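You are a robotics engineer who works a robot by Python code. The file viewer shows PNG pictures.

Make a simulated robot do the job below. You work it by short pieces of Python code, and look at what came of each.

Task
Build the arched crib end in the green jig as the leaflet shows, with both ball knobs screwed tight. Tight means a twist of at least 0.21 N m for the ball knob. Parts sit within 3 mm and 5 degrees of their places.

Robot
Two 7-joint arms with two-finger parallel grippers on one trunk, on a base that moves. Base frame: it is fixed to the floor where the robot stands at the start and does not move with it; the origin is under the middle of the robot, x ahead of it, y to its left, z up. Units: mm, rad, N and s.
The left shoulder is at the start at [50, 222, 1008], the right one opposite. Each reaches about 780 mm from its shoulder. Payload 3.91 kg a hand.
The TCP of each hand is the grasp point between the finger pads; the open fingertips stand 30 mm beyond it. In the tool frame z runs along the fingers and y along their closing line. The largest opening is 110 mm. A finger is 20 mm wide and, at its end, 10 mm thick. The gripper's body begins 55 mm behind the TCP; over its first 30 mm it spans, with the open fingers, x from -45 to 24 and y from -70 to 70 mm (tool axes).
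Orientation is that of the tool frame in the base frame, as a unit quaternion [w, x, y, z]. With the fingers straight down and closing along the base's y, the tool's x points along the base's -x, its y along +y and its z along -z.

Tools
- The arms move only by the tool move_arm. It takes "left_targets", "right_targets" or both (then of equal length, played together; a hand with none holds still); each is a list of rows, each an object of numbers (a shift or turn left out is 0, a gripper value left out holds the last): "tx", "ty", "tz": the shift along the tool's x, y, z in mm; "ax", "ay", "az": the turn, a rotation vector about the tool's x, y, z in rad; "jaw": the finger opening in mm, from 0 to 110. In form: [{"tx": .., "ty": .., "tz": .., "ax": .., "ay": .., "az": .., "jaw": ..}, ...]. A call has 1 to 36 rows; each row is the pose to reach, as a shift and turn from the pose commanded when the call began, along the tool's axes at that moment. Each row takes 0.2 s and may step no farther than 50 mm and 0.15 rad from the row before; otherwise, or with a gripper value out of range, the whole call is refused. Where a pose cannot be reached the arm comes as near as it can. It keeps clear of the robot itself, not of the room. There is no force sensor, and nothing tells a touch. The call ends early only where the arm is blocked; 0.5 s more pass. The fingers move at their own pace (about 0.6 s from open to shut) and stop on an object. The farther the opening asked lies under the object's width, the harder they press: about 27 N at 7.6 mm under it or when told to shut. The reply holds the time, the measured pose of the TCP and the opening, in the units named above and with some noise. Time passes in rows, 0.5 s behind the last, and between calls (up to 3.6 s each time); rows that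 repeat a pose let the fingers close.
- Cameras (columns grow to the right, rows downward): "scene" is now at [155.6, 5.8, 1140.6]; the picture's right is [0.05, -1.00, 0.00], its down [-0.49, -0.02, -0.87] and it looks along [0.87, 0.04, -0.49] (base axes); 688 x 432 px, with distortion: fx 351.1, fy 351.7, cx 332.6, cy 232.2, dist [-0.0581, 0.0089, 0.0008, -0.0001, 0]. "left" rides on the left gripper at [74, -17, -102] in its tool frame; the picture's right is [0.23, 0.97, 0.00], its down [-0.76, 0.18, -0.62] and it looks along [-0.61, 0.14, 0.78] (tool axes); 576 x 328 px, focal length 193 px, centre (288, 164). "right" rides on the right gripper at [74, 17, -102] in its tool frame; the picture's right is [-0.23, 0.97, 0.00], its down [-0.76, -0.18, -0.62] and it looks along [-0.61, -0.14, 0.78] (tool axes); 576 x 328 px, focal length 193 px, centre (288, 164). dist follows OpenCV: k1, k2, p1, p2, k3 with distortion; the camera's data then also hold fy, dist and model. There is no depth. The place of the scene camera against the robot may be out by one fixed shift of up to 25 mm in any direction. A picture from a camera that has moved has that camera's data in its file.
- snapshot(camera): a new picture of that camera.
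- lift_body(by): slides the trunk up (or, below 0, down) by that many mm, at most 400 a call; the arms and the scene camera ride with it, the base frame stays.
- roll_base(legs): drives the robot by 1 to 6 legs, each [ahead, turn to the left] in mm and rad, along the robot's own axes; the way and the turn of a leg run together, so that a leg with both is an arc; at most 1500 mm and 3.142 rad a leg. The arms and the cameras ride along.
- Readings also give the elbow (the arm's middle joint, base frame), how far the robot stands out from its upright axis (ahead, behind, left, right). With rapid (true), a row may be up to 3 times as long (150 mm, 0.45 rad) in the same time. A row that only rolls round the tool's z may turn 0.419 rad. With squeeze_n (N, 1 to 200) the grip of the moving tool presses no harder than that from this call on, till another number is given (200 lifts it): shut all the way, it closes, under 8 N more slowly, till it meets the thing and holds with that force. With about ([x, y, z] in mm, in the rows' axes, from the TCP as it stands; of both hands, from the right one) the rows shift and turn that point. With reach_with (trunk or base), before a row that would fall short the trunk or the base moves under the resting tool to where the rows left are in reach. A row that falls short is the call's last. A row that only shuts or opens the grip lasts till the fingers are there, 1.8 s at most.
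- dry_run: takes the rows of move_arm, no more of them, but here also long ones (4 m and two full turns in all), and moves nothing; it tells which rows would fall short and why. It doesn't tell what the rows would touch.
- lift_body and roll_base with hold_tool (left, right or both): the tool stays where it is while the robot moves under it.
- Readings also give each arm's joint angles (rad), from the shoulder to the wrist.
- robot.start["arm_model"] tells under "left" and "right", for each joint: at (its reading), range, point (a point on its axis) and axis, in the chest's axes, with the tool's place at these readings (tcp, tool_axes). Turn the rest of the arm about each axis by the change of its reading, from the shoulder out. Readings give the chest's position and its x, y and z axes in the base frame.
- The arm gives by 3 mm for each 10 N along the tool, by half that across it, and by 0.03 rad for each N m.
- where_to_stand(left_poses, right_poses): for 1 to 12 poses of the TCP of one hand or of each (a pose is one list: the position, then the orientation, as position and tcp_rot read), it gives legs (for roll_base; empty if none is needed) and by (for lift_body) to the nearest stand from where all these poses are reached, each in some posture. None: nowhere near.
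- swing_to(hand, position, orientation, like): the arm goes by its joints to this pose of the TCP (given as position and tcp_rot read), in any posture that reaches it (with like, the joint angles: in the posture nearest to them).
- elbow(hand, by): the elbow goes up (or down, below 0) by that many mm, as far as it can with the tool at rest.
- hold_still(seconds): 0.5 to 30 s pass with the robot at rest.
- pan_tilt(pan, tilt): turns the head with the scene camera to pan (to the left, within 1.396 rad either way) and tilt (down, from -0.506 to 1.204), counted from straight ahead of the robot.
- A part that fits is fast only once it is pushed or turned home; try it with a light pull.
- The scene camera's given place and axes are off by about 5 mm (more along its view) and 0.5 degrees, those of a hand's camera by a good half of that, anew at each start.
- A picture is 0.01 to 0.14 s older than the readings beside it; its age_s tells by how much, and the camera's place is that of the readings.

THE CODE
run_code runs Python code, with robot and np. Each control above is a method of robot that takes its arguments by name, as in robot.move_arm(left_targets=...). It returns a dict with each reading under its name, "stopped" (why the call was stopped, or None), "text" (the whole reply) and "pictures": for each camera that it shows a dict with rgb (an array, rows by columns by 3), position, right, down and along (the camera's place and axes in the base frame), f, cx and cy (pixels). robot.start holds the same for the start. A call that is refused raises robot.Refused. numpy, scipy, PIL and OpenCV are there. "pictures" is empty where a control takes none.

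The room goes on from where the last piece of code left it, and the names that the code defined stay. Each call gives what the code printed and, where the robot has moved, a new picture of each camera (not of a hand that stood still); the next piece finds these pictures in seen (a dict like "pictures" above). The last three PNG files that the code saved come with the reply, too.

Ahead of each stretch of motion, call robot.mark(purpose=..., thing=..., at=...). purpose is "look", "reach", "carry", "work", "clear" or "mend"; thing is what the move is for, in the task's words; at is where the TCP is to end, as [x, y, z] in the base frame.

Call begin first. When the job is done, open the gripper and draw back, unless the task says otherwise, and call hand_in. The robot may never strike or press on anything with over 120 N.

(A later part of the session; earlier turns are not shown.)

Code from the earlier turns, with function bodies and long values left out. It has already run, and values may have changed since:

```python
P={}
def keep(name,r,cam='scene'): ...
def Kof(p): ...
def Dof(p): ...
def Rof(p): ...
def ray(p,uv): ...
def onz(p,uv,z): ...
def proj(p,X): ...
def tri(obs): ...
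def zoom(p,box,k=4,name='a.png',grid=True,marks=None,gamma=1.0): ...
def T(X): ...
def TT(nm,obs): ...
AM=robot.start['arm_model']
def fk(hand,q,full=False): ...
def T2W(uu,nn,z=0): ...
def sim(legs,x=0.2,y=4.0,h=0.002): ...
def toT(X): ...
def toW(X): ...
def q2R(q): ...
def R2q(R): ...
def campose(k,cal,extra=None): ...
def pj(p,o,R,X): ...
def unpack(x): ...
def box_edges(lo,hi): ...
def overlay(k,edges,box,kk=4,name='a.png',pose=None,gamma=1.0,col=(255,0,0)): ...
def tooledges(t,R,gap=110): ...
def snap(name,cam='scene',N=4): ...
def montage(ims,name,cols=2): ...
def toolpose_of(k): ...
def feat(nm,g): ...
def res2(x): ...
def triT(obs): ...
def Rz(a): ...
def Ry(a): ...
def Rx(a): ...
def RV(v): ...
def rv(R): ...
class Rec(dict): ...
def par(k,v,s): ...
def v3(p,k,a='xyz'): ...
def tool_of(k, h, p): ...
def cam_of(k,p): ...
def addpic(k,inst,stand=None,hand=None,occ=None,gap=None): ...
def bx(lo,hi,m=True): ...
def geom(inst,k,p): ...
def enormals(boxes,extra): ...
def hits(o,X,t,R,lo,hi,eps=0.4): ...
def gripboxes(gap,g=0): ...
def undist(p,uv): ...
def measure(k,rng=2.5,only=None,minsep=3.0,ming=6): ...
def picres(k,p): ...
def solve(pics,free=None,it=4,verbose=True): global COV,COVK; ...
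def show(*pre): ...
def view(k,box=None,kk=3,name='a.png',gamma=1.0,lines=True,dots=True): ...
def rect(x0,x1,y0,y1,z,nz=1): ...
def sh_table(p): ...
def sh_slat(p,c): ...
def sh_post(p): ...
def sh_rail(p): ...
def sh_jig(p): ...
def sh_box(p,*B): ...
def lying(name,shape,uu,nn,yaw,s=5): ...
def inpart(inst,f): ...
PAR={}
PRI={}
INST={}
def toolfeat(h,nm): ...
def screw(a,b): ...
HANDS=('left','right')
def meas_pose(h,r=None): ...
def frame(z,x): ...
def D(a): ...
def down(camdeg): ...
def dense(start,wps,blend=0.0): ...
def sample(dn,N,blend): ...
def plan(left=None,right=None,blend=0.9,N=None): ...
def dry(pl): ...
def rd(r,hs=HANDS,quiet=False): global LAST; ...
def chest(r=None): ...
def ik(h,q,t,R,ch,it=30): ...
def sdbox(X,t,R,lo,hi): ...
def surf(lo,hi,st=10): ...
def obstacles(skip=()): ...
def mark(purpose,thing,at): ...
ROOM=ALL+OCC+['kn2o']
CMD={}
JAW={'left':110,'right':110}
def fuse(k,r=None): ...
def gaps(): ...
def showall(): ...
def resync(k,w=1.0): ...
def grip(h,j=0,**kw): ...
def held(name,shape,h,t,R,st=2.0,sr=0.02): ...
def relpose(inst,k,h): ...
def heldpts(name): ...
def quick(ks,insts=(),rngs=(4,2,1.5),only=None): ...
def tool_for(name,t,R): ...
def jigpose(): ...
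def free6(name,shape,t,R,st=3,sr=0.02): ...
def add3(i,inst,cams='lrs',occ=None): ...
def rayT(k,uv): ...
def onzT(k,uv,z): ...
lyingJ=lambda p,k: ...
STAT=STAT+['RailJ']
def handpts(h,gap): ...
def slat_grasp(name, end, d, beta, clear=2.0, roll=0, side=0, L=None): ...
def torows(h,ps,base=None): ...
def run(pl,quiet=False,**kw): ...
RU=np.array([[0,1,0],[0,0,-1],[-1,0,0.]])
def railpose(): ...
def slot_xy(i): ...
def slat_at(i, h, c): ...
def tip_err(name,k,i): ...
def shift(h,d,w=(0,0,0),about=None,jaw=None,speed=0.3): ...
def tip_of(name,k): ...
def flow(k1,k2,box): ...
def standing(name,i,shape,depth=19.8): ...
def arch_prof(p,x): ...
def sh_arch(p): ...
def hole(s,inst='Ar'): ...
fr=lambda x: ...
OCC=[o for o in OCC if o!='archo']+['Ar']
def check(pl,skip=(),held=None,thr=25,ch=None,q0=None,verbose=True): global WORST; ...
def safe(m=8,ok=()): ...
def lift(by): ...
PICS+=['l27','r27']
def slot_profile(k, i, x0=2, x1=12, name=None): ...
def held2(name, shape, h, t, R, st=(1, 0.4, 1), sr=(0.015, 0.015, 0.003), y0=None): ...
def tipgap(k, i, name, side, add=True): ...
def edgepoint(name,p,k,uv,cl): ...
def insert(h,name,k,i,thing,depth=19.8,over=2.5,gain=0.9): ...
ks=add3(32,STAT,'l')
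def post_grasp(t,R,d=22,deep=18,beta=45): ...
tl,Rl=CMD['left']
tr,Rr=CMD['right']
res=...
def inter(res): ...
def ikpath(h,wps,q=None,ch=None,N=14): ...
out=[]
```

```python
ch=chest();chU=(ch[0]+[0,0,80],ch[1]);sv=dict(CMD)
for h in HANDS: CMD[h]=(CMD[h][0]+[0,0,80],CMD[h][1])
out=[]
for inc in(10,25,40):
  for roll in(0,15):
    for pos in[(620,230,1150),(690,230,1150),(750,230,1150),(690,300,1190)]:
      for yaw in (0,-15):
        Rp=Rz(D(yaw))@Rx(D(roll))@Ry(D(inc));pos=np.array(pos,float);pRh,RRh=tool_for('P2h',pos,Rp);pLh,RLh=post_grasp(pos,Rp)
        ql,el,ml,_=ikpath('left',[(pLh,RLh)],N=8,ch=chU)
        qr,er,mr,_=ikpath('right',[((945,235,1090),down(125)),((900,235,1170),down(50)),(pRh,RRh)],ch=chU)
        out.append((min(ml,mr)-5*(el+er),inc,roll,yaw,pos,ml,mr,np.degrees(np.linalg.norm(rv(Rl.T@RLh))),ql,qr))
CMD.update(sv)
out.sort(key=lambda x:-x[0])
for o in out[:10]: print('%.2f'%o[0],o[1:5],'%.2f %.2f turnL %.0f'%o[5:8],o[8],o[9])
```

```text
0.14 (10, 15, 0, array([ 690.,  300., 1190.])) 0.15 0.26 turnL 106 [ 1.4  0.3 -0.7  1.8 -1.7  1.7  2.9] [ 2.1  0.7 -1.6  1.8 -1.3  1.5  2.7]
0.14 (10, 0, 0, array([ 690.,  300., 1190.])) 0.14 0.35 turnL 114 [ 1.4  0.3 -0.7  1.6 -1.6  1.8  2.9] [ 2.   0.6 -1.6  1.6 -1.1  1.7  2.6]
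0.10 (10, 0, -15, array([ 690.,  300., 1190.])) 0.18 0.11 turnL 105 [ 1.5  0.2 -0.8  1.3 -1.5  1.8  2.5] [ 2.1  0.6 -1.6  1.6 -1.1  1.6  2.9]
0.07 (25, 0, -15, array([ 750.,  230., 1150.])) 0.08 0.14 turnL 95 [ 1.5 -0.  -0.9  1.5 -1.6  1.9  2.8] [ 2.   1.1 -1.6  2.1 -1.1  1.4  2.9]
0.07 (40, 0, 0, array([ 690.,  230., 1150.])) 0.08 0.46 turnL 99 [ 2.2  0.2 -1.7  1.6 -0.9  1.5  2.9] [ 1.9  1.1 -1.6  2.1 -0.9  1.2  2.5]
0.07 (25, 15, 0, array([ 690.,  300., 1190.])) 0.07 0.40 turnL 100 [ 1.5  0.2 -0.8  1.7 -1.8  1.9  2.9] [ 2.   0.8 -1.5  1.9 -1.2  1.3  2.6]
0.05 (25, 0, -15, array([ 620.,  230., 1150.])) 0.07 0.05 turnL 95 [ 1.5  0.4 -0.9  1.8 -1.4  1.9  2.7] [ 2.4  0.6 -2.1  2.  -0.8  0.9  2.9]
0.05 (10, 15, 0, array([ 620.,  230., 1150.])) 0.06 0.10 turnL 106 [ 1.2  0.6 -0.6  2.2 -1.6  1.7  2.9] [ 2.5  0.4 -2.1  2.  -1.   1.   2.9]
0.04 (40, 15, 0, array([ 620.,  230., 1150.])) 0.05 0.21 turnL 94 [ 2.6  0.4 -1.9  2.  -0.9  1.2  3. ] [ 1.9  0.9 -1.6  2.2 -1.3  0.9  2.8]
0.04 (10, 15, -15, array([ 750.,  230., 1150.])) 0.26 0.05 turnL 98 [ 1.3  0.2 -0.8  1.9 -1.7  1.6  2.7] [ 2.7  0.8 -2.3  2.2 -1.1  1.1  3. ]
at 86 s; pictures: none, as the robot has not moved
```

```python
sv=dict(CMD)
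for h in HANDS: CMD[h]=(CMD[h][0]+[0,0,80],CMD[h][1])
out=[]
for inc in(65,90):
    for pos in[(850,300,1010),(860,330,1050),(830,280,1090)]:
      for yaw in (-70,-90,-105):
        Rp=Rz(D(yaw+180))@Ry(D(inc));Rp=Rz(D(yaw))@Ry(D(inc)) if (Rz(D(yaw))@Ry(D(inc)))[1,2]<0 else Rp
        pos=np.array(pos,float);pRh,RRh=tool_for('P2h',pos,Rp);pLh,RLh=post_grasp(pos,Rp)
        ql,el,ml,_=ikpath('left',[(pLh,RLh)],N=8,ch=chU)
        qr,er,mr,_=ikpath('right',[(pRh,RRh)],ch=chU)
        out.append((min(ml,mr)-5*(el+er),inc,yaw,pos,RRh[:,2],ml,mr,np.degrees(np.linalg.norm(rv(Rl.T@RLh))),np.degrees(np.linalg.norm(rv(Rr.T@RRh))),ql,qr))
CMD.update(sv)
out.sort(key=lambda x:-x[0])
for o in out[:12]: print('%.2f'%o[0],o[1:5],'%.2f %.2f turnL %.0f R %.0f'%o[5:9],o[9],o[10])
```

```text
-1.17 (90, -105, array([ 830.,  280., 1090.]), array([ 0.2,  1. , -0. ])) 0.04 0.03 turnL 16 R 103 [ 1.8 -0.4 -1.5  1.5 -2.1  1.6  1.6] [ 2.   0.4 -2.5  2.5 -2.8  2.  -0.6]
-1.25 (65, -105, array([ 860.,  330., 1050.]), array([ 0.2,  0.9, -0.4])) 0.04 0.00 turnL 30 R 89 [ 1.7 -0.4 -1.4  1.  -1.9  1.5  1.1] [ 1.9  1.  -2.3  2.5 -2.9  1.5 -1.1]
-1.39 (65, -70, array([ 830.,  280., 1090.]), array([-0.3,  0.8, -0.4])) 0.01 0.02 turnL 31 R 114 [ 2.  -0.4 -1.6  1.1 -1.4  1.6  1.8] [ 1.4  1.7 -1.6  2.5 -2.6  0.5 -2.1]
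-1.43 (65, -105, array([ 830.,  280., 1090.]), array([ 0.2,  0.9, -0.4])) 0.01 0.00 turnL 30 R 89 [ 2.1 -0.4 -1.7  1.  -1.3  1.4  1.2] [ 1.6  0.9 -1.9  2.5 -2.8  1.8 -1.3]
-1.47 (65, -105, array([ 850.,  300., 1010.]), array([ 0.2,  0.9, -0.4])) 0.02 0.00 turnL 30 R 89 [ 1.8 -0.4 -1.6  1.1 -1.6  1.3  1.2] [ 1.8  0.8 -2.3  2.5 -2.8  1.7 -1. ]
-1.48 (65, -90, array([ 860.,  330., 1050.]), array([-0. ,  0.9, -0.4])) 0.01 0.03 turnL 25 R 99 [ 1.7 -0.4 -1.4  1.  -1.9  1.5  1.3] [-0.1  0.5  0.1  2.5 -2.8  1.2 -2.8]
-1.49 (65, -70, array([ 860.,  330., 1050.]), array([-0.3,  0.8, -0.4])) 0.05 0.00 turnL 31 R 114 [ 1.9 -0.4 -1.6  1.  -1.6  1.4  1.7] [ 1.8  1.6 -2.2  2.4 -2.9  0.4 -2. ]
-1.58 (65, -70, array([ 850.,  300., 1010.]), array([-0.3,  0.8, -0.4])) 0.06 0.06 turnL 31 R 114 [ 1.7 -0.3 -1.5  1.1 -1.9  1.6  1.8] [ 2.1  1.8 -2.5  2.4 -2.8  0.4 -2.2]
-1.61 (65, -90, array([ 830.,  280., 1090.]), array([-0. ,  0.9, -0.4])) 0.01 0.02 turnL 25 R 99 [ 2.1 -0.4 -1.7  1.  -1.4  1.4  1.4] [ 0.4  1.1 -0.5  2.5 -2.7  1.3 -2.1]
-2.00 (65, -90, array([ 850.,  300., 1010.]), array([-0. ,  0.9, -0.4])) 0.04 0.01 turnL 25 R 99 [ 1.6 -0.4 -1.4  1.1 -2.   1.6  1.4] [ 0.   1.3 -0.3  2.5 -2.8  1.  -2. ]
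-2.11 (90, -70, array([ 830.,  280., 1090.]), array([-0.4,  0.9, -0. ])) 0.05 0.03 turnL 19 R 122 [ 2.  -0.4 -1.6  1.4 -1.9  1.7  2. ] [-0.6  0.7  0.2  2.5 -2.7  0.2 -2.9]
-2.19 (90, -70, array([ 850.,  300., 1010.]), array([-0.4,  0.9, -0. ])) 0.03 0.00 turnL 19 R 122 [ 1.9 -0.4 -1.7  1.4 -1.9  1.6  2.1] [-0.6  0.8  0.1  2.2 -2.6 -0.  -3. ]
at 86 s; pictures: none, as the robot has not moved
```

```python
sv=dict(CMD)
for h in HANDS: CMD[h]=(CMD[h][0]+[0,0,78],CMD[h][1])
Rp=Rz(D(-7))@Rx(D(5))@Ry(D(8));pos=np.array([690,305,1180.]);pRh,RRh=tool_for('P2h',pos,Rp);pLh,RLh=post_grasp(pos,Rp);print(pRh,pLh)
wL=[(pLh-RLh[:,2]*65+[0,0,10],RLh,56)]
wR=[((950,235,1100),Ry(D(0))@down(125),0),((920,240,1200),Ry(D(5))@down(45),0),(pRh+[70,-20,0],RRh,0),(pRh,RRh,0,0.7)]
pl=plan(left=wL,right=wR);res=check(pl,held={'right':heldpts('P2h')},thr=40,ch=(ch[0]+[0,0,78],ch[1]));inter(res)
CMD.update(sv)
```

```text
[ 698.7  300.3 1225.4] [ 604.2  311.1 1229.9]
left rows 28 ikerr 0.000 end q [1.5, 0.34, -0.69, 1.5, -1.43, 1.82, 2.64] elbow [ 292.3  198.6 1229.2] reach 457 | J4 max 1.50 J6 max 1.87 J7 1.66..2.64
   near: {}
right rows 28 ikerr 0.001 end q [2.07, 0.56, -1.64, 1.65, -1.15, 1.6, 2.78] elbow [ 965.3  142.8 1357.8] reach 428 | J4 max 2.23 J6 max 1.85 J7 -0.76..2.78
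   near: {}
between the arms: (31.7, 'fing', 'held', 24.0)
at 86 s; pictures: none, as the robot has not moved
```

```python
mark('clear','middle slat',CMD['left'][0]+[0,0,78])
lift(78)
snap('l33','left');ks=add3(33,STAT,'l');quick(ks,['Sm1','Sm2'],(3,1.5))
pl=plan(left=wL,right=wR);res=check(pl,held={'right':heldpts('P2h')},thr=40)
if safe(15) and dry(pl):
    mark('carry','post (to the hand-over)',pRh)
    r=run(pl)
    snap('l34','left');snap('r34','right');snap('s34')
```

```text
t 87.3 chest [ 602.4 -138.3 1231.2]
left [ 756.6  300.1 1180.5] err [-0.3 -0.  -1.4] mrad [ 4.1 -2.3 -2.9] gap 47.8 elbow [ 470.   187.4 1297.3] q [1.81, -0.24, -1.5, 1.46, -2.12, 1.71, 1.66]
right [949.3 230.4 999.3] err [-0.7  0.4 -3.7] mrad [-2.2  4.3 -0.4] gap 35.4 elbow [1119.   -55.4 1227.5] q [1.71, 1.53, -1.9, 2.23, -1.9, 1.18, -0.81]
fit: {'l33': (55, 0.63)}
l33. x=0.1(0.3) y=0.6(0.3) z=-0.4(0.2) a=-0.7m(0.8) b=1.9m(0.6) c=-0.8m(0.5)
Sm1. x=-0.1(0.4) y=0.1(0.5) z=-0.6(0.7) a=-1.1m(2.0) b=0.2m(2.0) c=-0.7m(12.4)
Sm2. x=0.0(0.5) y=-0.0(0.5) z=-0.2(0.7) a=1.7m(2.4) b=3.6m(2.5) c=-3.5m(17.1)
left rows 28 ikerr 0.000 end q [1.52, 0.36, -0.72, 1.49, -1.41, 1.81, 2.64] elbow [ 289.2  196.3 1232.8] reach 458 | J4 max 1.49 J6 max 1.86 J7 1.67..2.64
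   near: {}
right rows 28 ikerr 0.001 end q [2.12, 0.55, -1.7, 1.64, -1.11, 1.56, 2.77] elbow [ 964.   137.6 1366.5] reach 430 | J4 max 2.23 J6 max 1.83 J7 -0.75..2.77
   near: {}
dry: every row is in reach
t 93.4 chest [ 601.4 -137.5 1233. ]
left [ 564.5  310.4 1290.5] err [-0.3 -1.  -1.1] mrad [ 6.4 -2.   2.1] gap 56.0 elbow [ 262.7  186.2 1258.9] q [1.61, 0.45, -0.9, 1.51, -1.28, 1.67, 2.61]
right [ 697.5  300.9 1222.7] err [-1.2  0.5 -2.7] mrad [ 4.8  3.7 -0.2] gap 35.4 elbow [ 965.1  140.2 1360.6] q [2.09, 0.56, -1.67, 1.65, -1.14, 1.57, 2.78]
at 93 s; pictures: scene, right, left
```

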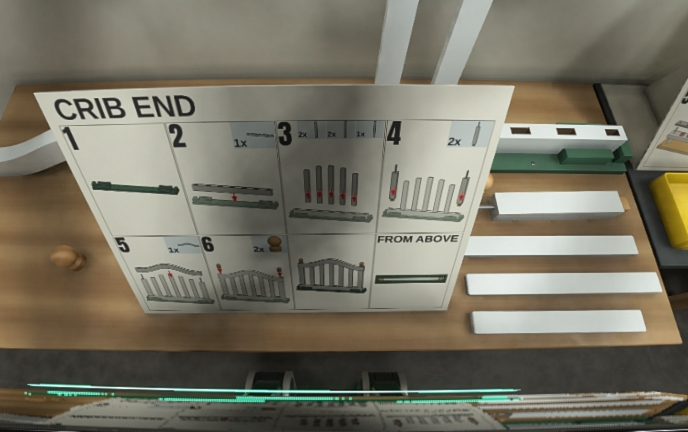

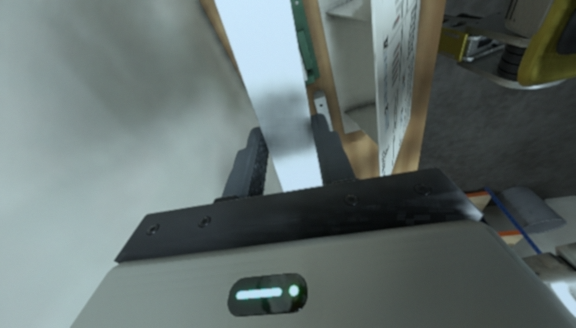

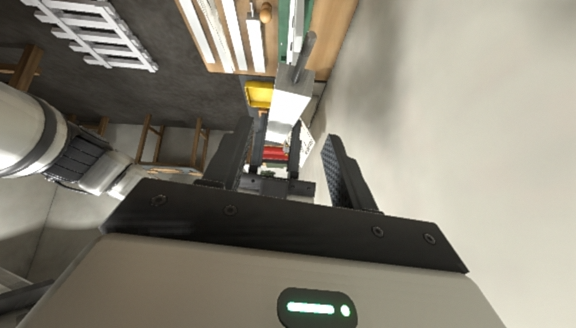

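```python
mark('look','post and slats',CMD['left'][0])
r=robot.pan_tilt(pan=-0.35,tilt=0.68);rd(r,[],True)
snap('s34');snap('l34','left');snap('r34','right')
PRI['P2h.x']=(PRI['P2h.x'][0],5)
ks=add3(34,STAT+['P2h']);quick(ks,['P2h'],(6,4,2.5,1.5))
t,R=INST['P2h'][1](PAR,'r34');print(t,rv(R@Rp.T)*1000)
view('s34',(120,20,520,260),4,'a.png');view('l34',(240,10,340,150),7,'b.png')
```

```text
fit: {'l34': (55, 0.83), 'r34': (18, 0.73), 's34': (120, 0.55)}
l34. x=1.7(0.3) y=0.6(0.2) z=0.7(0.3) a=-0.8m(0.6) b=1.8m(0.4) c=-0.6m(0.7)
r34. x=-0.4(0.3) y=1.6(0.2) z=-0.3(0.3) a=-2.3m(0.6) b=1.3m(0.7) c=1.3m(0.8)
s34. x=1.4(0.2) y=-0.7(0.3) z=0.5(0.2) a=-0.3m(0.4) b=0.7m(0.3) c=-0.6m(0.4)
P2h. x=0.6(0.3) y=0.1(0.1) z=9.1(0.3) a=45.1m(3.3) b=-2.8m(1.2) c=-1.3m(1.3)
[ 694.8  304.9 1178. ] [20.9 -9.7  5.1]
at 95 s; pictures: scene, a.png, b.png
```

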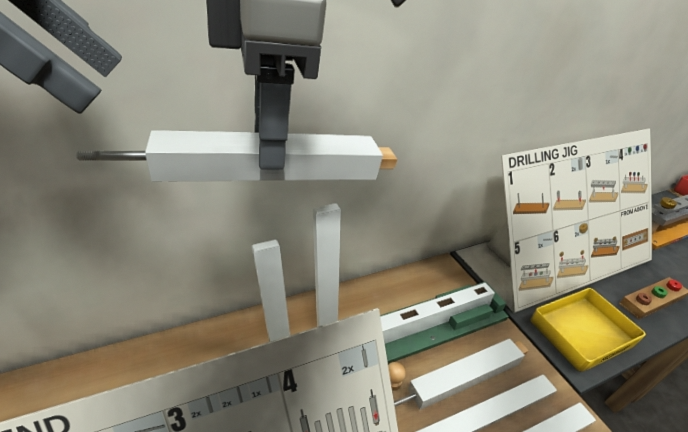

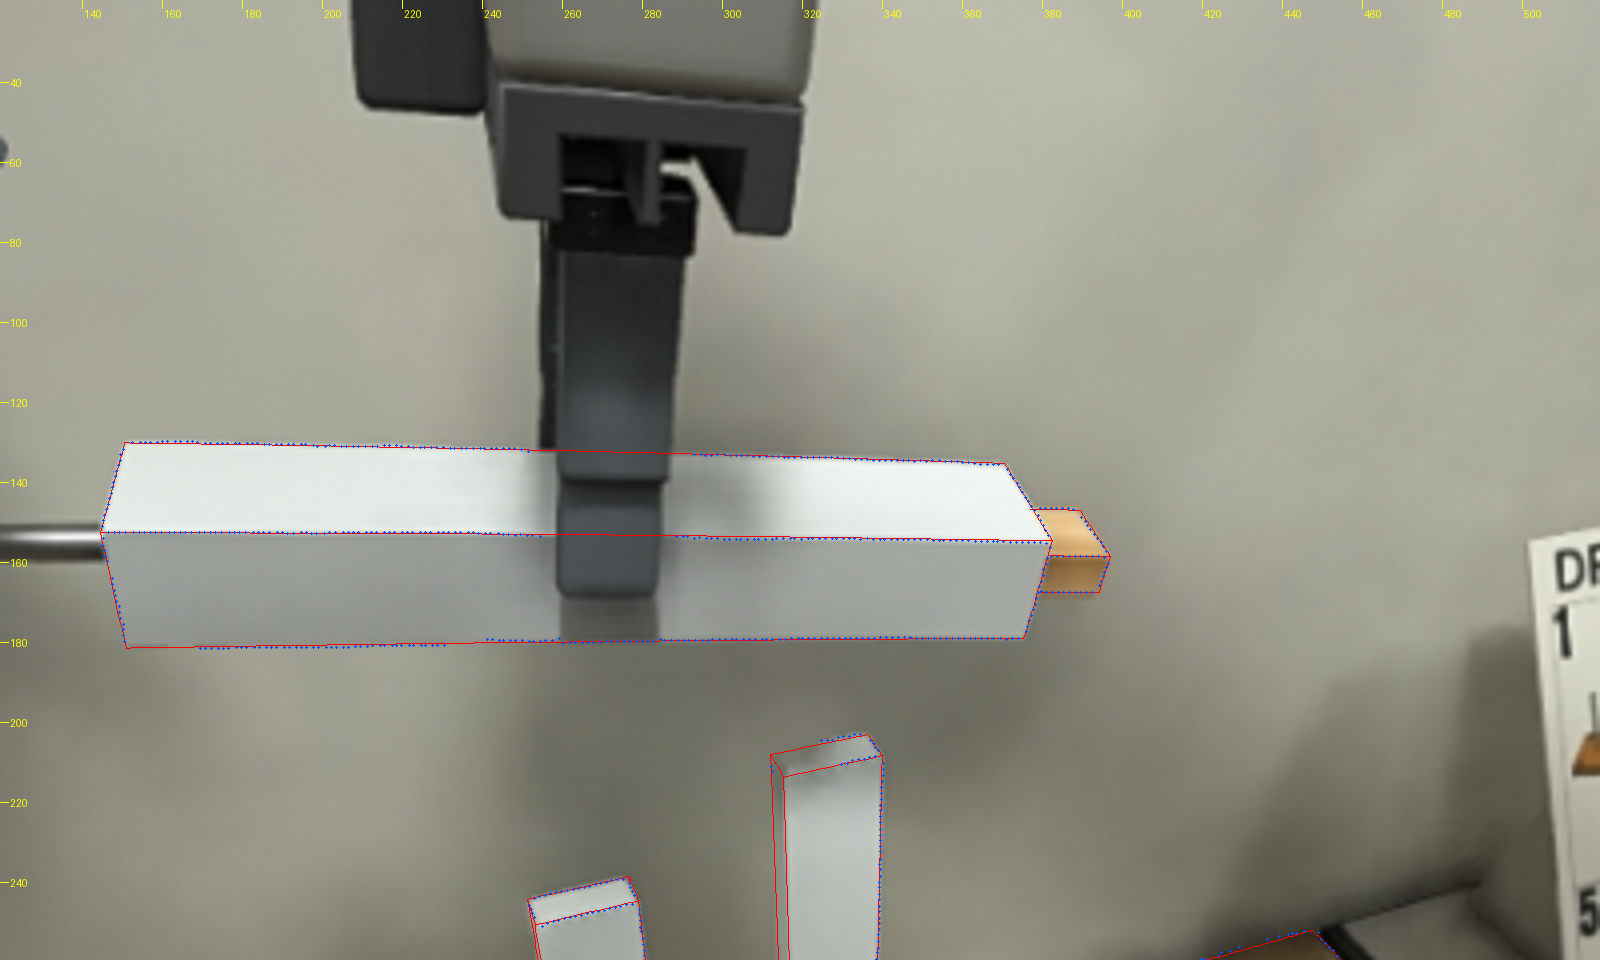

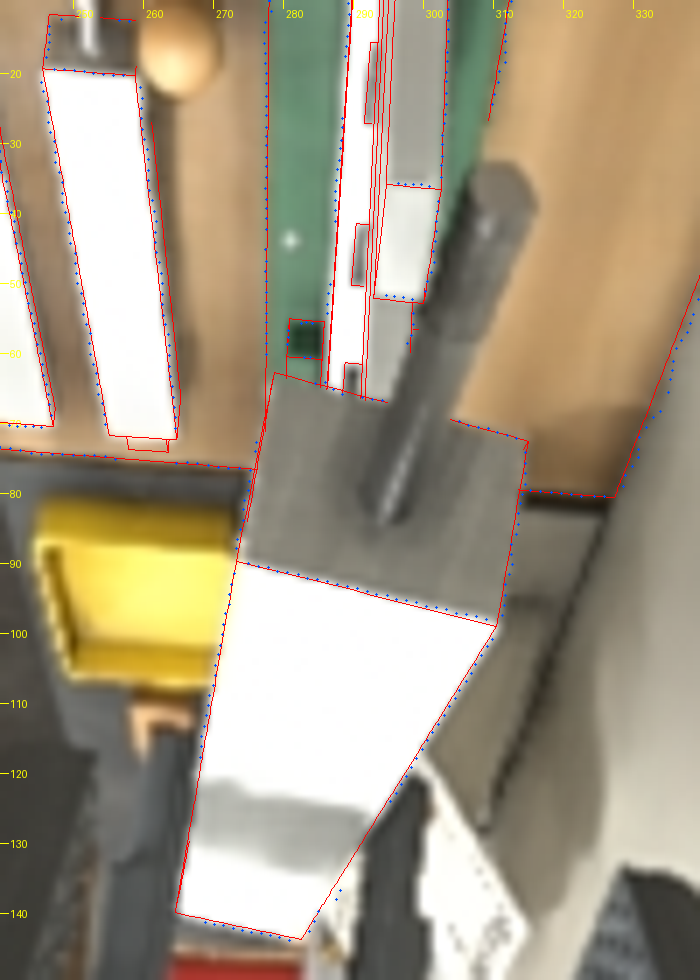

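```python
PICS+=['s34','l34']
t,R=INST['P2h'][1](PAR,'r34')
def on_axis(k,uv,p0,d):
    o,r_=rayT(k,uv);s=np.linalg.lstsq(np.array([d,-r_]).T,o-p0,rcond=None)[0];return s[0],np.linalg.norm(p0+d*s[0]-o-r_*s[1])
top=t+R@[-PAR['post.L']/2,0,PAR['post.h']/2]
print('stud tip',on_axis('s34',(77,156),top,-R[:,0]),on_axis('l34',(311.3,38),top,-R[:,0]),'thread start',on_axis('s34',(99,155.5),top,-R[:,0]))
zoom('s34',(70,140,160,172),14,'a.png')
resync('l34',0.8)
pLh,RLh=post_grasp(t,R,d=23,deep=19)
pl=plan(left=[(pLh-RLh[:,2]*25,RLh,54,0.6),(pLh,RLh,54,0.35)],blend=0.4)
if dry(pl):
    mark('reach','post (hand-over)',pLh)
    r=run(pl,quiet=True)
    if not r['bad']:
        r=grip('left');rd(r,['right'],True)
        snap('l35','left');snap('r35','right');snap('s35')
```

```text
stud tip (np.float64(55.57211128692463), np.float64(0.1270476284900963)) (np.float64(54.29237885269499), np.float64(0.674211802648566)) thread start (np.float64(39.377141147619255), np.float64(0.1700883770478174))
resync left [ 0.2 -1.7 -1.2] [6.2 0.7 0.9]
dry: every row is in reach
left [ 608.8  311.3 1225.5] err [-0.5  1.7 -0.5] mrad [-5.7  1.6 -7.1] gap 54.1
left [ 609.   310.4 1225.9] err [-0.4  0.8 -0.1] mrad [-5.7  1.6 -7.1] gap 35.6
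right [ 697.5  300.6 1223.1] err [-1.3  0.3 -2.3] mrad [3.2 2.9 1.5] gap 35.4
at 97 s; pictures: scene, left, a.png
```

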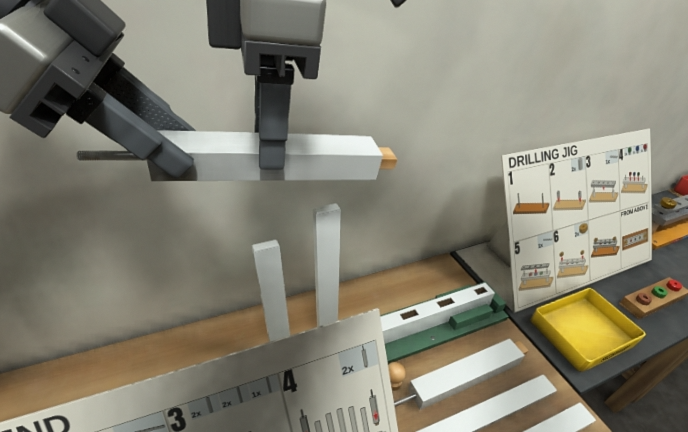

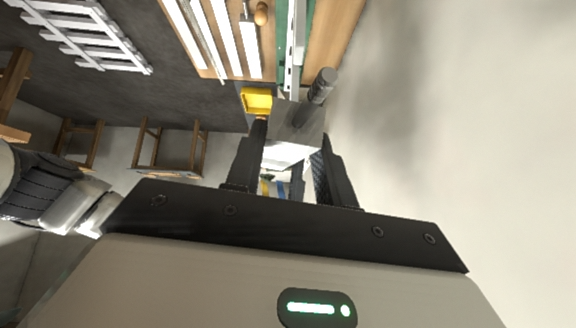

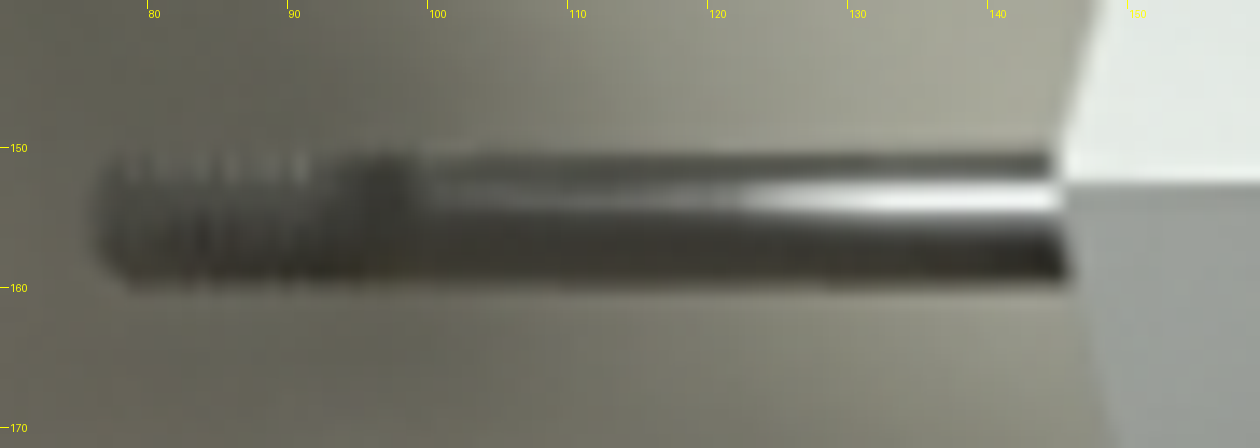

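```python
PAR['post.sl']=55;PRI['post.sl']=(55,1)
ks=add3(35,STAT+['P2h']);quick(ks,['P2h'],(3,1.5))
a_,b_=relpose('P2h','l35','left');held2('P2L',('post',),'left',a_,b_)
print('tray',triT([('s34',(531,316)),('s8',(649,186))]),onzT('s34',(531,316),828),onzT('s34',(591,288),828),onzT('s34',(647,340),828),onzT('s34',(582,372),828))
print('leaf2',onzT('s34',(514,311),795),onzT('s8',(636,170),795))
def post_at(i,h):
    t,R=railpose();return slot_xy(i)+R@np.array([0,PAR['post.h']/2,h+PAR['post.tl']+PAR['post.L']/2]),R@RU
pH,RH=tool_for('P2L',*post_at(-3,25));print(pH)
t0,R0=CMD['left'];w_=rv(R0.T@RH);tr,Rr=CMD['right']
pR2,RR2=slat_grasp('R2',1,60,45,clear=2.5)
wL=[(t0+[-50,0,-5],R0,0,0.7),((505,300,1200),R0@RV(w_*0.45),0),((530,295,1130),RH,0),(pH,RH,0,0.7)]
wR=[(tr-Rr[:,2]*35,Rr,56),((900,220,1180),Ry(D(20))@down(0),50),(pR2+[5,0,130],RR2,46),(pR2+[0,0,45],RR2,46,0.7)]
JAW['right']=56;GAPMIN={'left':35}
pl=plan(left=wL,right=wR);res=check(pl,held={'left':heldpts('P2L')},thr=35);inter(res);JAW['right']=0
```

```text
fit: {'l35': (57, 0.74), 'r35': (18, 0.66), 's35': (121, 0.57)}
l35. x=-0.1(0.2) y=1.1(0.2) z=0.1(0.2) a=-1.1m(0.5) b=0.7m(0.4) c=-0.1m(0.6)
r35. x=-0.4(0.3) y=1.6(0.2) z=-0.4(0.3) a=-2.3m(0.6) b=1.3m(0.7) c=1.8m(0.8)
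s35. x=1.6(0.2) y=-0.5(0.3) z=0.5(0.2) a=-0.6m(0.4) b=0.7m(0.3) c=-0.7m(0.4)
P2h. x=0.6(0.4) y=0.1(0.1) z=8.9(0.3) a=37.0m(3.3) b=-4.3m(1.1) c=0.8m(1.3)
tray (array([1231.3,  305.1,  715.6]), [2.5, 2.5]) [1124.5  253.8  828. ] [1292.1  263.1  828. ] [1281.4  137.3  828. ] [1120.  137.  828.]
leaf2 [1132.5  291.2  795. ] [1133.6  289.   795. ]
[ 603.6  298.2 1085.3]
left rows 19 ikerr 0.001 end q [1.53, 0.27, -1.58, 2.05, -2.39, 1.73, 1.73] elbow [ 319.2  205.1 1220.6] reach 338 | J4 max 2.21 J6 max 1.76 J7 1.65..2.63
   near: {'held-leaf': (20.2, 7.0), 'held-RailJ': (25.0, 18.0), 'fing-Sm2': (33.7, 18.0), 'hous-leaf': (34.2, 18.0)}
right rows 19 ikerr 0.001 end q [1.73, 1.64, -2.55, 1.47, -0.61, 1.15, 0.82] elbow [1121.1  -96.3 1214.9] reach 462 | J4 max 2.02 J6 max 1.64 J7 0.82..2.77
   near: {}
between the arms: (12.9, 'held', 'fing', 0.0)
at 97 s; pictures: none, as the robot has not moved
```

```python
mark('clear','post (right hand lets go)',tr)
grip('right',56)
pl=plan(left=wL,right=wR)
if dry(pl):
    mark('reach','long slat (right hand); the left hand waits with the post',pR2+[0,0,45])
    r=run(pl)
    snap('l36','left');snap('r36','right');snap('s36')
    ks=add3(36,STAT+['P2L']);quick(ks,['P2L'],(4,2.5,1.5));e,a=tip_err('P2L','l36',-3)
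    montage([view('l36',(200,50,400,200),4,None),view('r36',(200,0,400,200),4,None,gamma=.7)],'a.png')
```

```text
right [ 697.4  300.5 1223.2] err [-1.4  0.1 -2.2] mrad [3.2 2.9 1.5] gap 56.4
dry: every row is in reach
t 102.0 chest [ 601.4 -137.7 1231.1]
left [ 604.3  298.9 1084.1] err [ 0.7  0.7 -1.2] mrad [ 1.  -4.8  0.7] gap 35.6 elbow [ 319.8  204.4 1215.8] q [1.52, 0.27, -1.57, 2.05, -2.4, 1.73, 1.72]
right [1049.4   90.6  869.1] err [ 0.9 -1.  -1.7] mrad [ 2.1  1.7 -7.2] gap 45.9 elbow [1121.8  -95.2 1218.1] q [1.51, 1.63, -2.37, 1.47, -0.57, 1.13, 0.79]
fit: {'l36': (76, 0.9), 'r36': (85, 1.24), 's36': (100, 0.54)}
l36. x=1.0(0.2) y=0.9(0.1) z=-0.1(0.2) a=-2.1m(0.4) b=1.7m(0.2) c=0.9m(0.4)
r36. x=0.5(0.1) y=0.1(0.0) z=-0.8(0.1) a=-1.9m(0.4) b=0.6m(0.6) c=0.5m(0.5)
s36. x=1.5(0.2) y=0.1(0.4) z=0.3(0.2) a=-1.4m(0.6) b=0.3m(0.3) c=-1.0m(0.5)
P2L. x=-0.3(0.3) y=0.2(0.1) z=0.2(0.1) a=-12.8m(5.7) b=-0.1m(3.1) c=-0.3m(2.9)
tip-slot [ 1.7  0.6 24. ] tilt mrad [-0.1 -1.7 12.8]
at 102 s; pictures: scene, right, left, a.png
```

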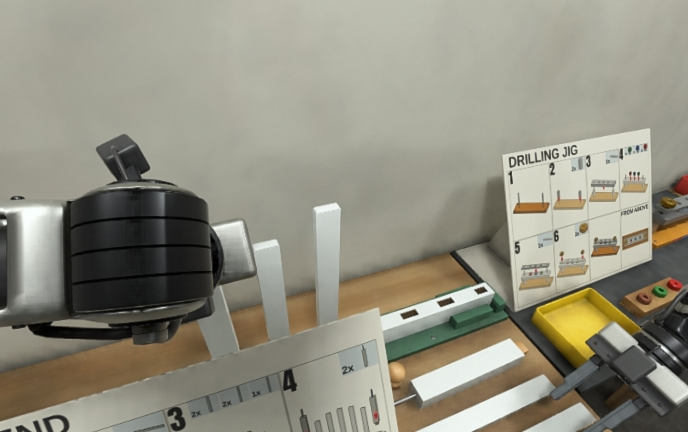

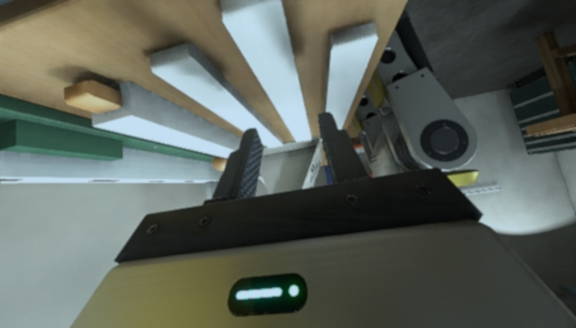

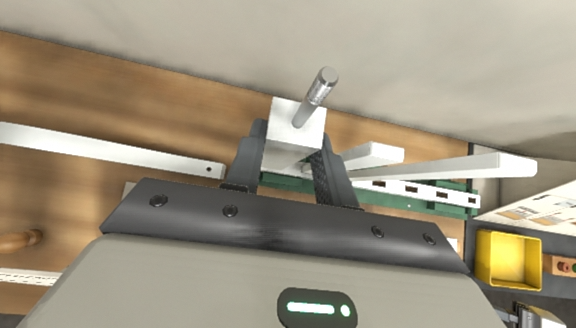

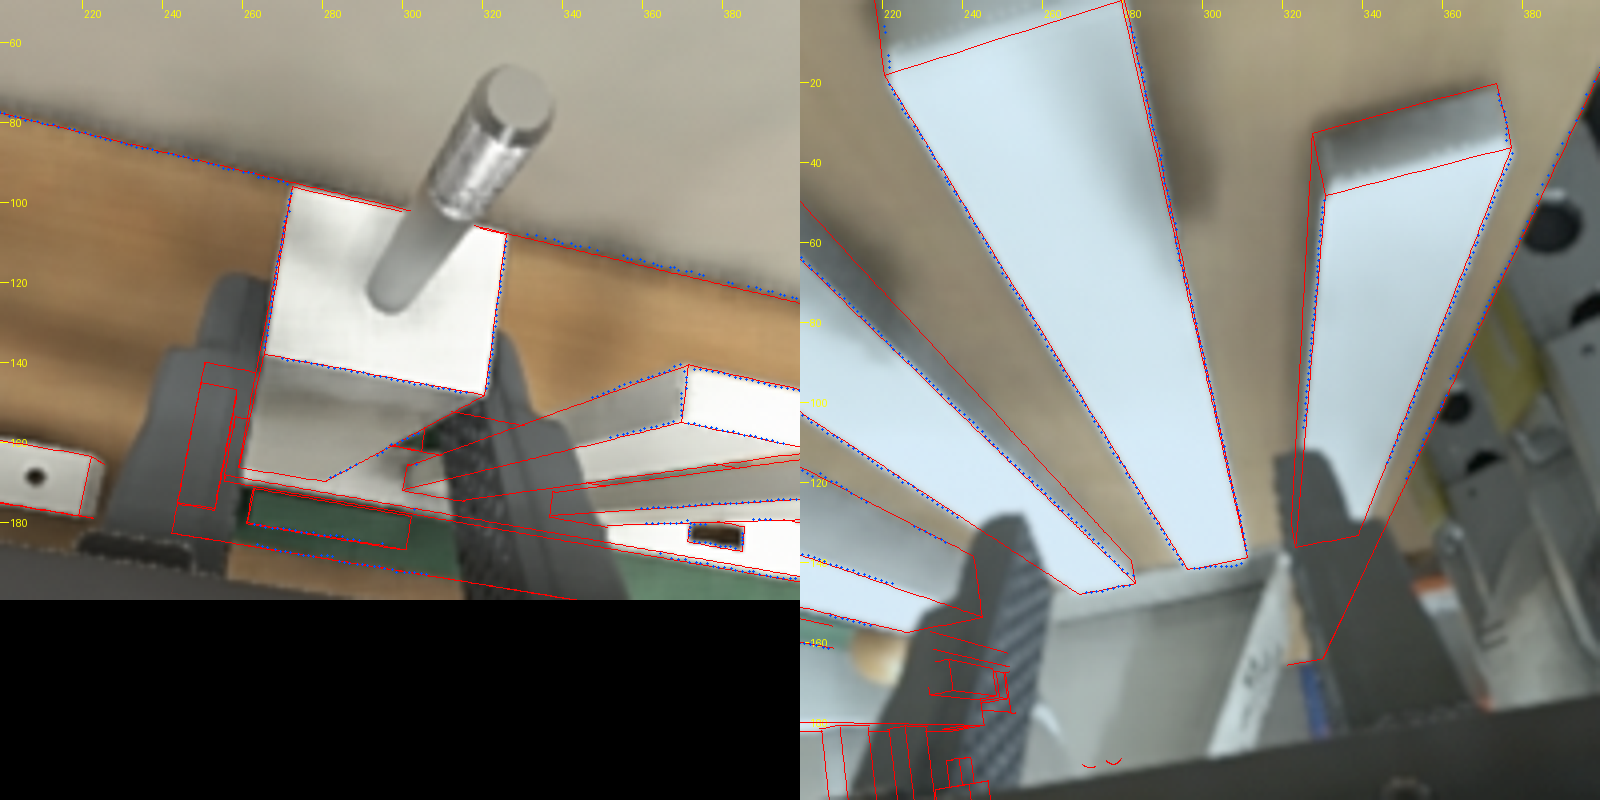

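```python
def pick_slat(name,c,k,d,thing,idx):
    resync(k,0.8);p,R=slat_grasp(name,1,d,45,clear=2.8)
    pl=plan(right=[(p+[0,0,20],R,44,0.6),(p,R,44,0.3)],blend=0.4);GAPMIN.pop('right',None);check(pl)
    if not safe(2): return None
    mark('reach',thing,p);r=run(pl,quiet=True)
    k2='r'+str(idx);snap(k2,'right');add3(idx,STAT,'r');quick([k2],[],(3,2,1.5))
    t,Rt=tool_of(k2,'right',PAR);print('tip corner',t+Rt@[10,0,30],'vs',p+R@[10,0,30])
    a_,b_=relpose(name,k2,'right');print('slat y in tool',a_[1])
    r=grip('right')
    held2(name+'h',('slat',c),'right',a_,b_@Rz(np.pi));STAT.remove(name);ROOM.remove(name);GAPMIN['right']=29
    return r
pick_slat('R2','l','r36',60,'long slat',37)
pH,RH=tool_for('R2h',*slat_at(0,14,'l'));print(pH)
t0,R0=CMD['right'];w_=rv(R0.T@RH)
wR=[(t0+[3,0,30],R0,0,0.5),(t0+[0,20,130],R0@RV(w_*0.15),0),((980,210,1090),R0@RV(w_*0.7),0),(pH+[50,-15,25],RH,0),(pH,RH,0,0.5)]
pl=plan(right=wR);res=check(pl,held={'right':heldpts('R2h')},thr=35)
```

```text
resync right [-0.2 -0.7 -0.9] [ 0.6  1.1 -6.4]
right rows 4 ikerr 0.001 end q [1.38, 1.45, -2.47, 1.34, -0.31, 1.05, 0.58] elbow [1117.7  -44.1 1206.5] reach 485 | J4 max 1.44 J6 max 1.11 J7 0.58..0.76
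   near: {'fing-tab': (2.8, 3.0), 'fing-R2': (7.2, 3.0), 'fing-R1': (8.1, 3.0), 'fing-R3': (10.4, 3.0), 'hous-tray': (24.5, 3.0)}
right [1045.9   91.6  824.6] err [-2.7  0.  -1.5] mrad [ 2.   2.9 -0.4] gap 43.9
fit: {'r37': (75, 2.46)}
r37. x=-0.5(0.1) y=0.3(0.1) z=-1.6(0.0) a=-6.0m(0.3) b=-3.0m(0.6) c=-2.0m(0.5)
tip corner [1032.2   91.9  796.4] vs [1034.4   91.5  797.8]
slat y in tool 0.622500339724359
right [1045.9   91.8  824.6] err [-2.7  0.2 -1.5] mrad [ 1.1  4.5 -0. ] gap 28.8
[ 831.4  299.2 1105.6]
right rows 21 ikerr 0.001 end q [1.55, 1.19, -1.51, 2.39, -2.29, 1.33, 1.27] elbow [1093.2   40.8 1229.1] reach 253 | J4 max 2.41 J6 max 1.33 J7 0.65..1.27
   near: {'held-tab': (10.4, 0.0), 'fing-tab': (11.9, 0.0), 'held-RailJ': (14.0, 20.0), 'fing-R1': (15.6, 0.0), 'fing-R3': (18.7, 0.0), 'held-tab2': (20.4, 0.0), 'held-R1': (23.3, 0.0), 'held-R3': (27.9, 0.0), 'held-kn2o': (31.0, 14.0), 'fing-Sm1': (31.0, 20.0), 'hous-tray': (31.7, 0.0), 'held-tray': (32.8, 1.0)}
at 104 s; pictures: scene, right
```

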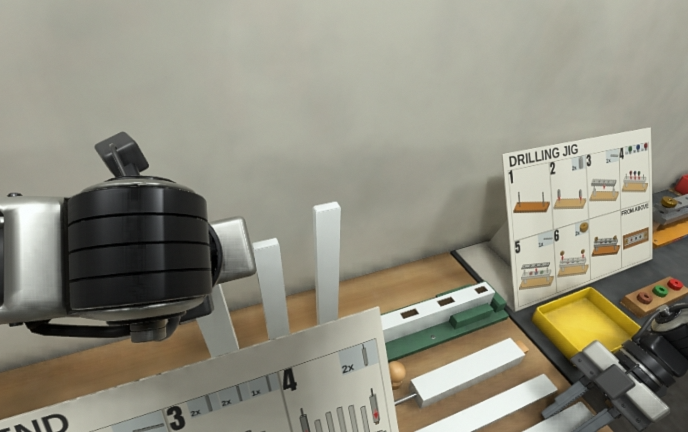

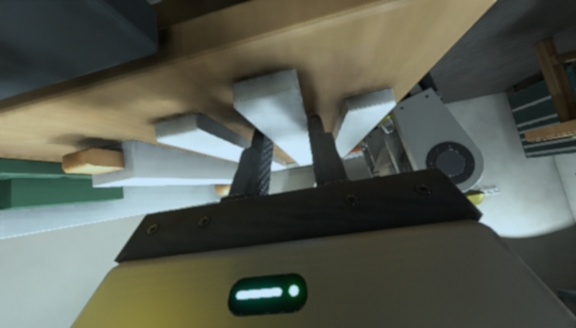

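```python
def hover_measure(name,idx,i,side,extra=()):
    snap(f'l{idx}','left');snap(f'r{idx}','right');snap(f's{idx}')
    ks=add3(idx,STAT+[name]+list(extra));quick(ks,[name],(4,2.5,1.5));k=f'r{idx}'
    tip_err(name,k,i);tipgap(k,i,name,side);quick(ks,[name],(1.5,));e,a=tip_err(name,k,i)
    o,R=cam_of(k,PAR);c=pj(P[k],o,R,slot_xy(i))[0].astype(int);b1=(c[0]-40,c[1]-40,c[0]+40,c[1]+25)
    o,R=cam_of(f's{idx}',PAR);c=pj(P[f's{idx}'],o,R,slot_xy(i))[0].astype(int);b2=(c[0]-40,c[1]-45,c[0]+40,c[1]+20)
    montage([view(k,b1,9,None),zoom(k,b1,9,None),view(f's{idx}',b2,9,None),zoom(f's{idx}',b2,9,None)],'a.png')
if safe(8) and dry(pl):
    mark('carry','long slat',pH)
    r=run(pl)
    hover_measure('R2h',38,0,-1,['P2L'])
```

```text
dry: every row is in reach
t 108.8 chest [ 600.6 -137.7 1233.6]
right [ 830.   298.9 1102.8] err [-1.5 -0.2 -2.8] mrad [6.  3.5 4.7] gap 28.8 elbow [1092.4   38.2 1215.3] q [1.41, 1.18, -1.38, 2.39, -2.32, 1.35, 1.24]
fit: {'l38': (74, 0.93), 'r38': (97, 0.76), 's38': (104, 0.55)}
l38. x=1.1(0.1) y=1.0(0.1) z=-0.1(0.1) a=-2.2m(0.4) b=1.8m(0.3) c=1.0m(0.3)
r38. x=1.3(0.1) y=0.6(0.1) z=0.1(0.1) a=-2.9m(0.4) b=-0.9m(0.3) c=-1.0m(0.4)
s38. x=1.3(0.2) y=0.1(0.4) z=0.1(0.2) a=-1.0m(0.6) b=0.2m(0.3) c=-1.1m(0.5)
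R2h. x=0.9(0.2) y=0.2(0.1) z=0.8(0.1) a=1.3m(4.3) b=4.0m(1.1) c=-0.5m(0.9)
tip-slot [-3.4  0.6 12.1] tilt mrad [7.4 4.8 3.2]
gap edges -6.47 -4.0 blur 1.59
fit: {'l38': (74, 0.98), 'r38': (98, 0.79), 's38': (104, 0.53)}
l38. x=1.1(0.1) y=1.0(0.1) z=-0.1(0.1) a=-2.2m(0.4) b=1.9m(0.3) c=0.9m(0.3)
r38. x=1.3(0.1) y=0.6(0.1) z=0.0(0.1) a=-2.7m(0.4) b=-1.0m(0.3) c=-1.0m(0.3)
s38. x=1.3(0.2) y=0.1(0.4) z=0.1(0.2) a=-1.0m(0.6) b=0.1m(0.3) c=-1.1m(0.5)
R2h. x=0.9(0.1) y=0.2(0.1) z=0.9(0.1) a=1.2m(4.3) b=3.8m(0.9) c=-0.5m(0.9)
tip-slot [-3.4  0.6 12.1] tilt mrad [7.4 4.8 3.3]
at 109 s; pictures: scene, right, a.png
```

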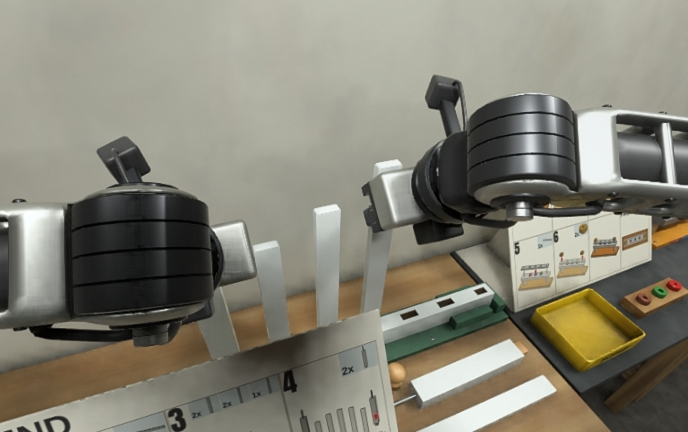

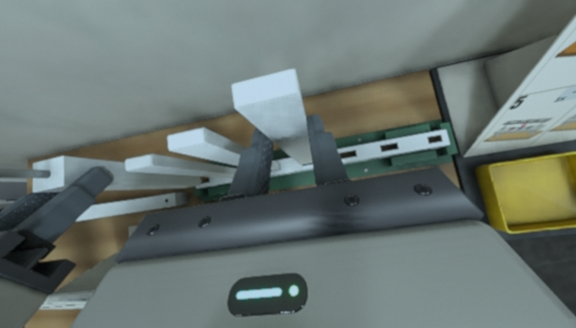

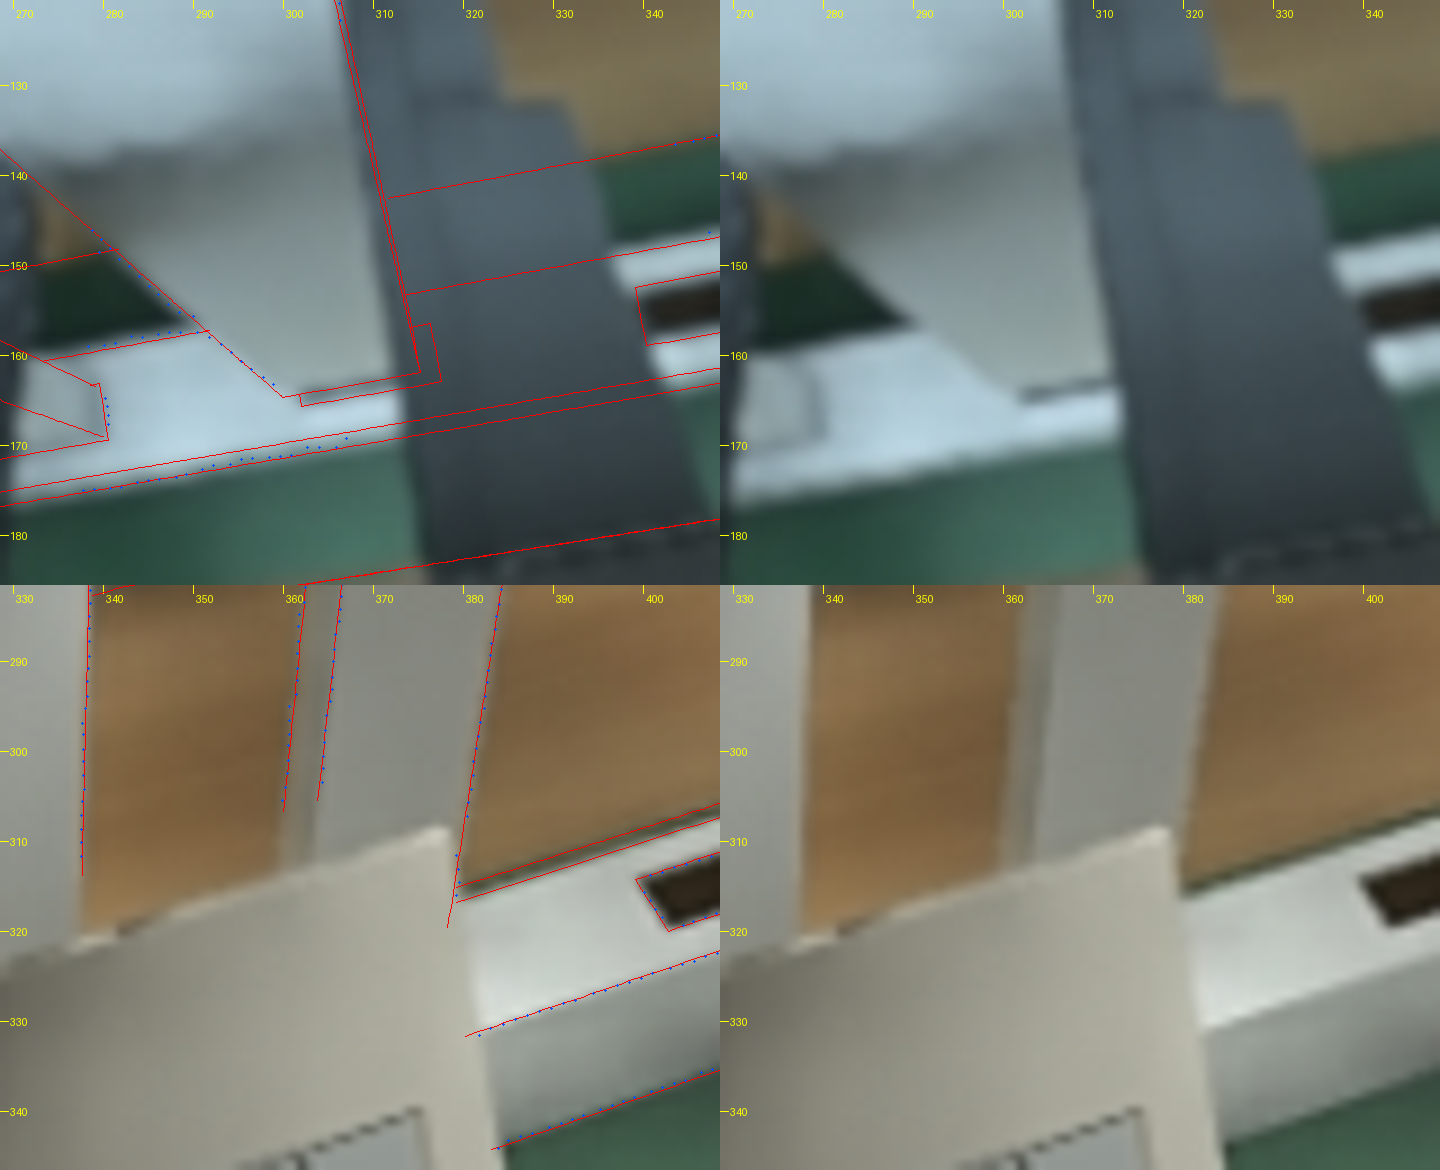

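```python
def insert(h,name,k,i,thing,depth=20.3,over=2.5,gain=0.95):
    e,a=tip_err(name,k,i);tip=tip_of(name,k);Rr=railpose()[1]
    d=Rr@np.array([-gain*e[0],-gain*e[1],0]);w=-0.8*a/1000
    top=min(4.5,e[2]-1)
    W=[shift(h,d+[0,0,top-e[2]],w,tip,speed=0.13),shift(h,d+[0,0,-7-e[2]],w,tip,speed=0.14)]
    z0=(meas_pose(h)[0]-CMD[h][0])[2]
    mark('work',thing+' (into its slot)',W[1][0]+[0,0,7-depth])
    r=run(plan(**{h:W},blend=0.2),quiet=True)
    dz=(meas_pose(h)[0]-CMD[h][0])[2]
    if dz-z0>3.8 or r['bad']: print('BLOCKED at the mouth',dz,z0);return False
    r=run(plan(**{h:[shift(h,[0,0,7-depth-over],speed=0.17)]}),quiet=True);return True
def after_insert(h,name,idx,i,extra=()):
    k=h[0]+str(idx);snap(k,h);snap(f's{idx}');addpic(k,STAT+[name]+list(extra),occ=OCC,gap=gaps());fuse(k);quick([k],[],(3,1.5),only=STAT)
    return tip_err(name,k,i)
ok=insert('right','R2h','r38',0,'long slat')
e,a=after_insert('right','R2h',39,0)
print('slat in hand',flow('r38','r39',(225,62,305,120)))
```

```text
tip-slot [-3.4  0.6 12.1] tilt mrad [7.4 4.8 3.3]
right [ 831.5  301.8 1085.5] err [-2.1  1.8 -1.2] mrad [0.4 5.8 7.7] gap 28.8
right [ 830.3  300.6 1070.1] err [-3.4  0.6 -0.8] mrad [2.7 4.4 9.8] gap 28.8
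fit: {'r39': (82, 0.65)}
r39. x=-0.3(0.1) y=0.2(0.1) z=-1.4(0.1) a=-3.1m(0.5) b=0.2m(0.4) c=1.0m(0.4)
tip-slot [  0.2  -0.5 -21.3] tilt mrad [-1.5  1.8  3.2]
slat in hand ([0.01, -0.2], 0.987)
at 111 s; pictures: scene, right
```

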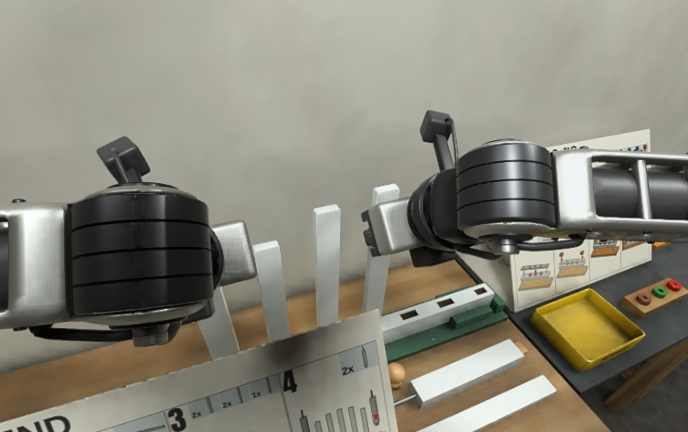

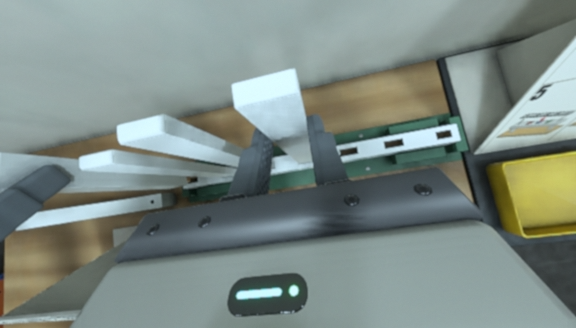

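```python
mark('clear','long slat',CMD['right'][0])
grip('right',48);GAPMIN.pop('right',None)
standing('S0',0,('slat','l'),20.8);STAT.append('S0');ROOM.append('S0')
tr,Rr=CMD['right'];pR,RR=slat_grasp('R3',1,125,45,clear=2.8);w_=rv(Rr.T@RR)
wR=[(tr+[0,-28,8],Rr,48,0.5),(tr+[60,-45,0],Rr@RV(w_*0.15),48),(pR+[0,15,130],Rr@RV(w_*0.85),46),(pR+[0,0,45],RR,46,0.7)]
pl=plan(right=wR);check(pl,thr=30)
if safe(7) and dry(pl):
    mark('reach','middle slat',pR+[0,0,45])
    r=run(pl);snap('r40','right');snap('s40');snap('l40','left')
    ks=add3(40,STAT+['P2L']);quick(ks,['S0'],(4,2.5,1.5))
```

```text
right [ 830.9  299.8 1069.6] err [-2.8 -0.3 -1.3] mrad [2.7 4.4 9.8] gap 48.0
right rows 19 ikerr 0.001 end q [0.99, 1.5, -1.77, 1.63, -0.66, 0.95, 1.06] elbow [1118.1  -55.6 1207.4] reach 430 | J4 max 2.46 J6 max 1.32 J7 1.06..1.37
   near: {'fing-S0': (6.8, 0.5), 'hous-leaf': (21.2, 0.0), 'fing-P1': (24.0, 18.0), 'fing-Sm1': (27.5, 0.0)}
NOT SAFE {('right', 'fing', 'S0'): 6.8}
at 112 s; pictures: scene, right
```

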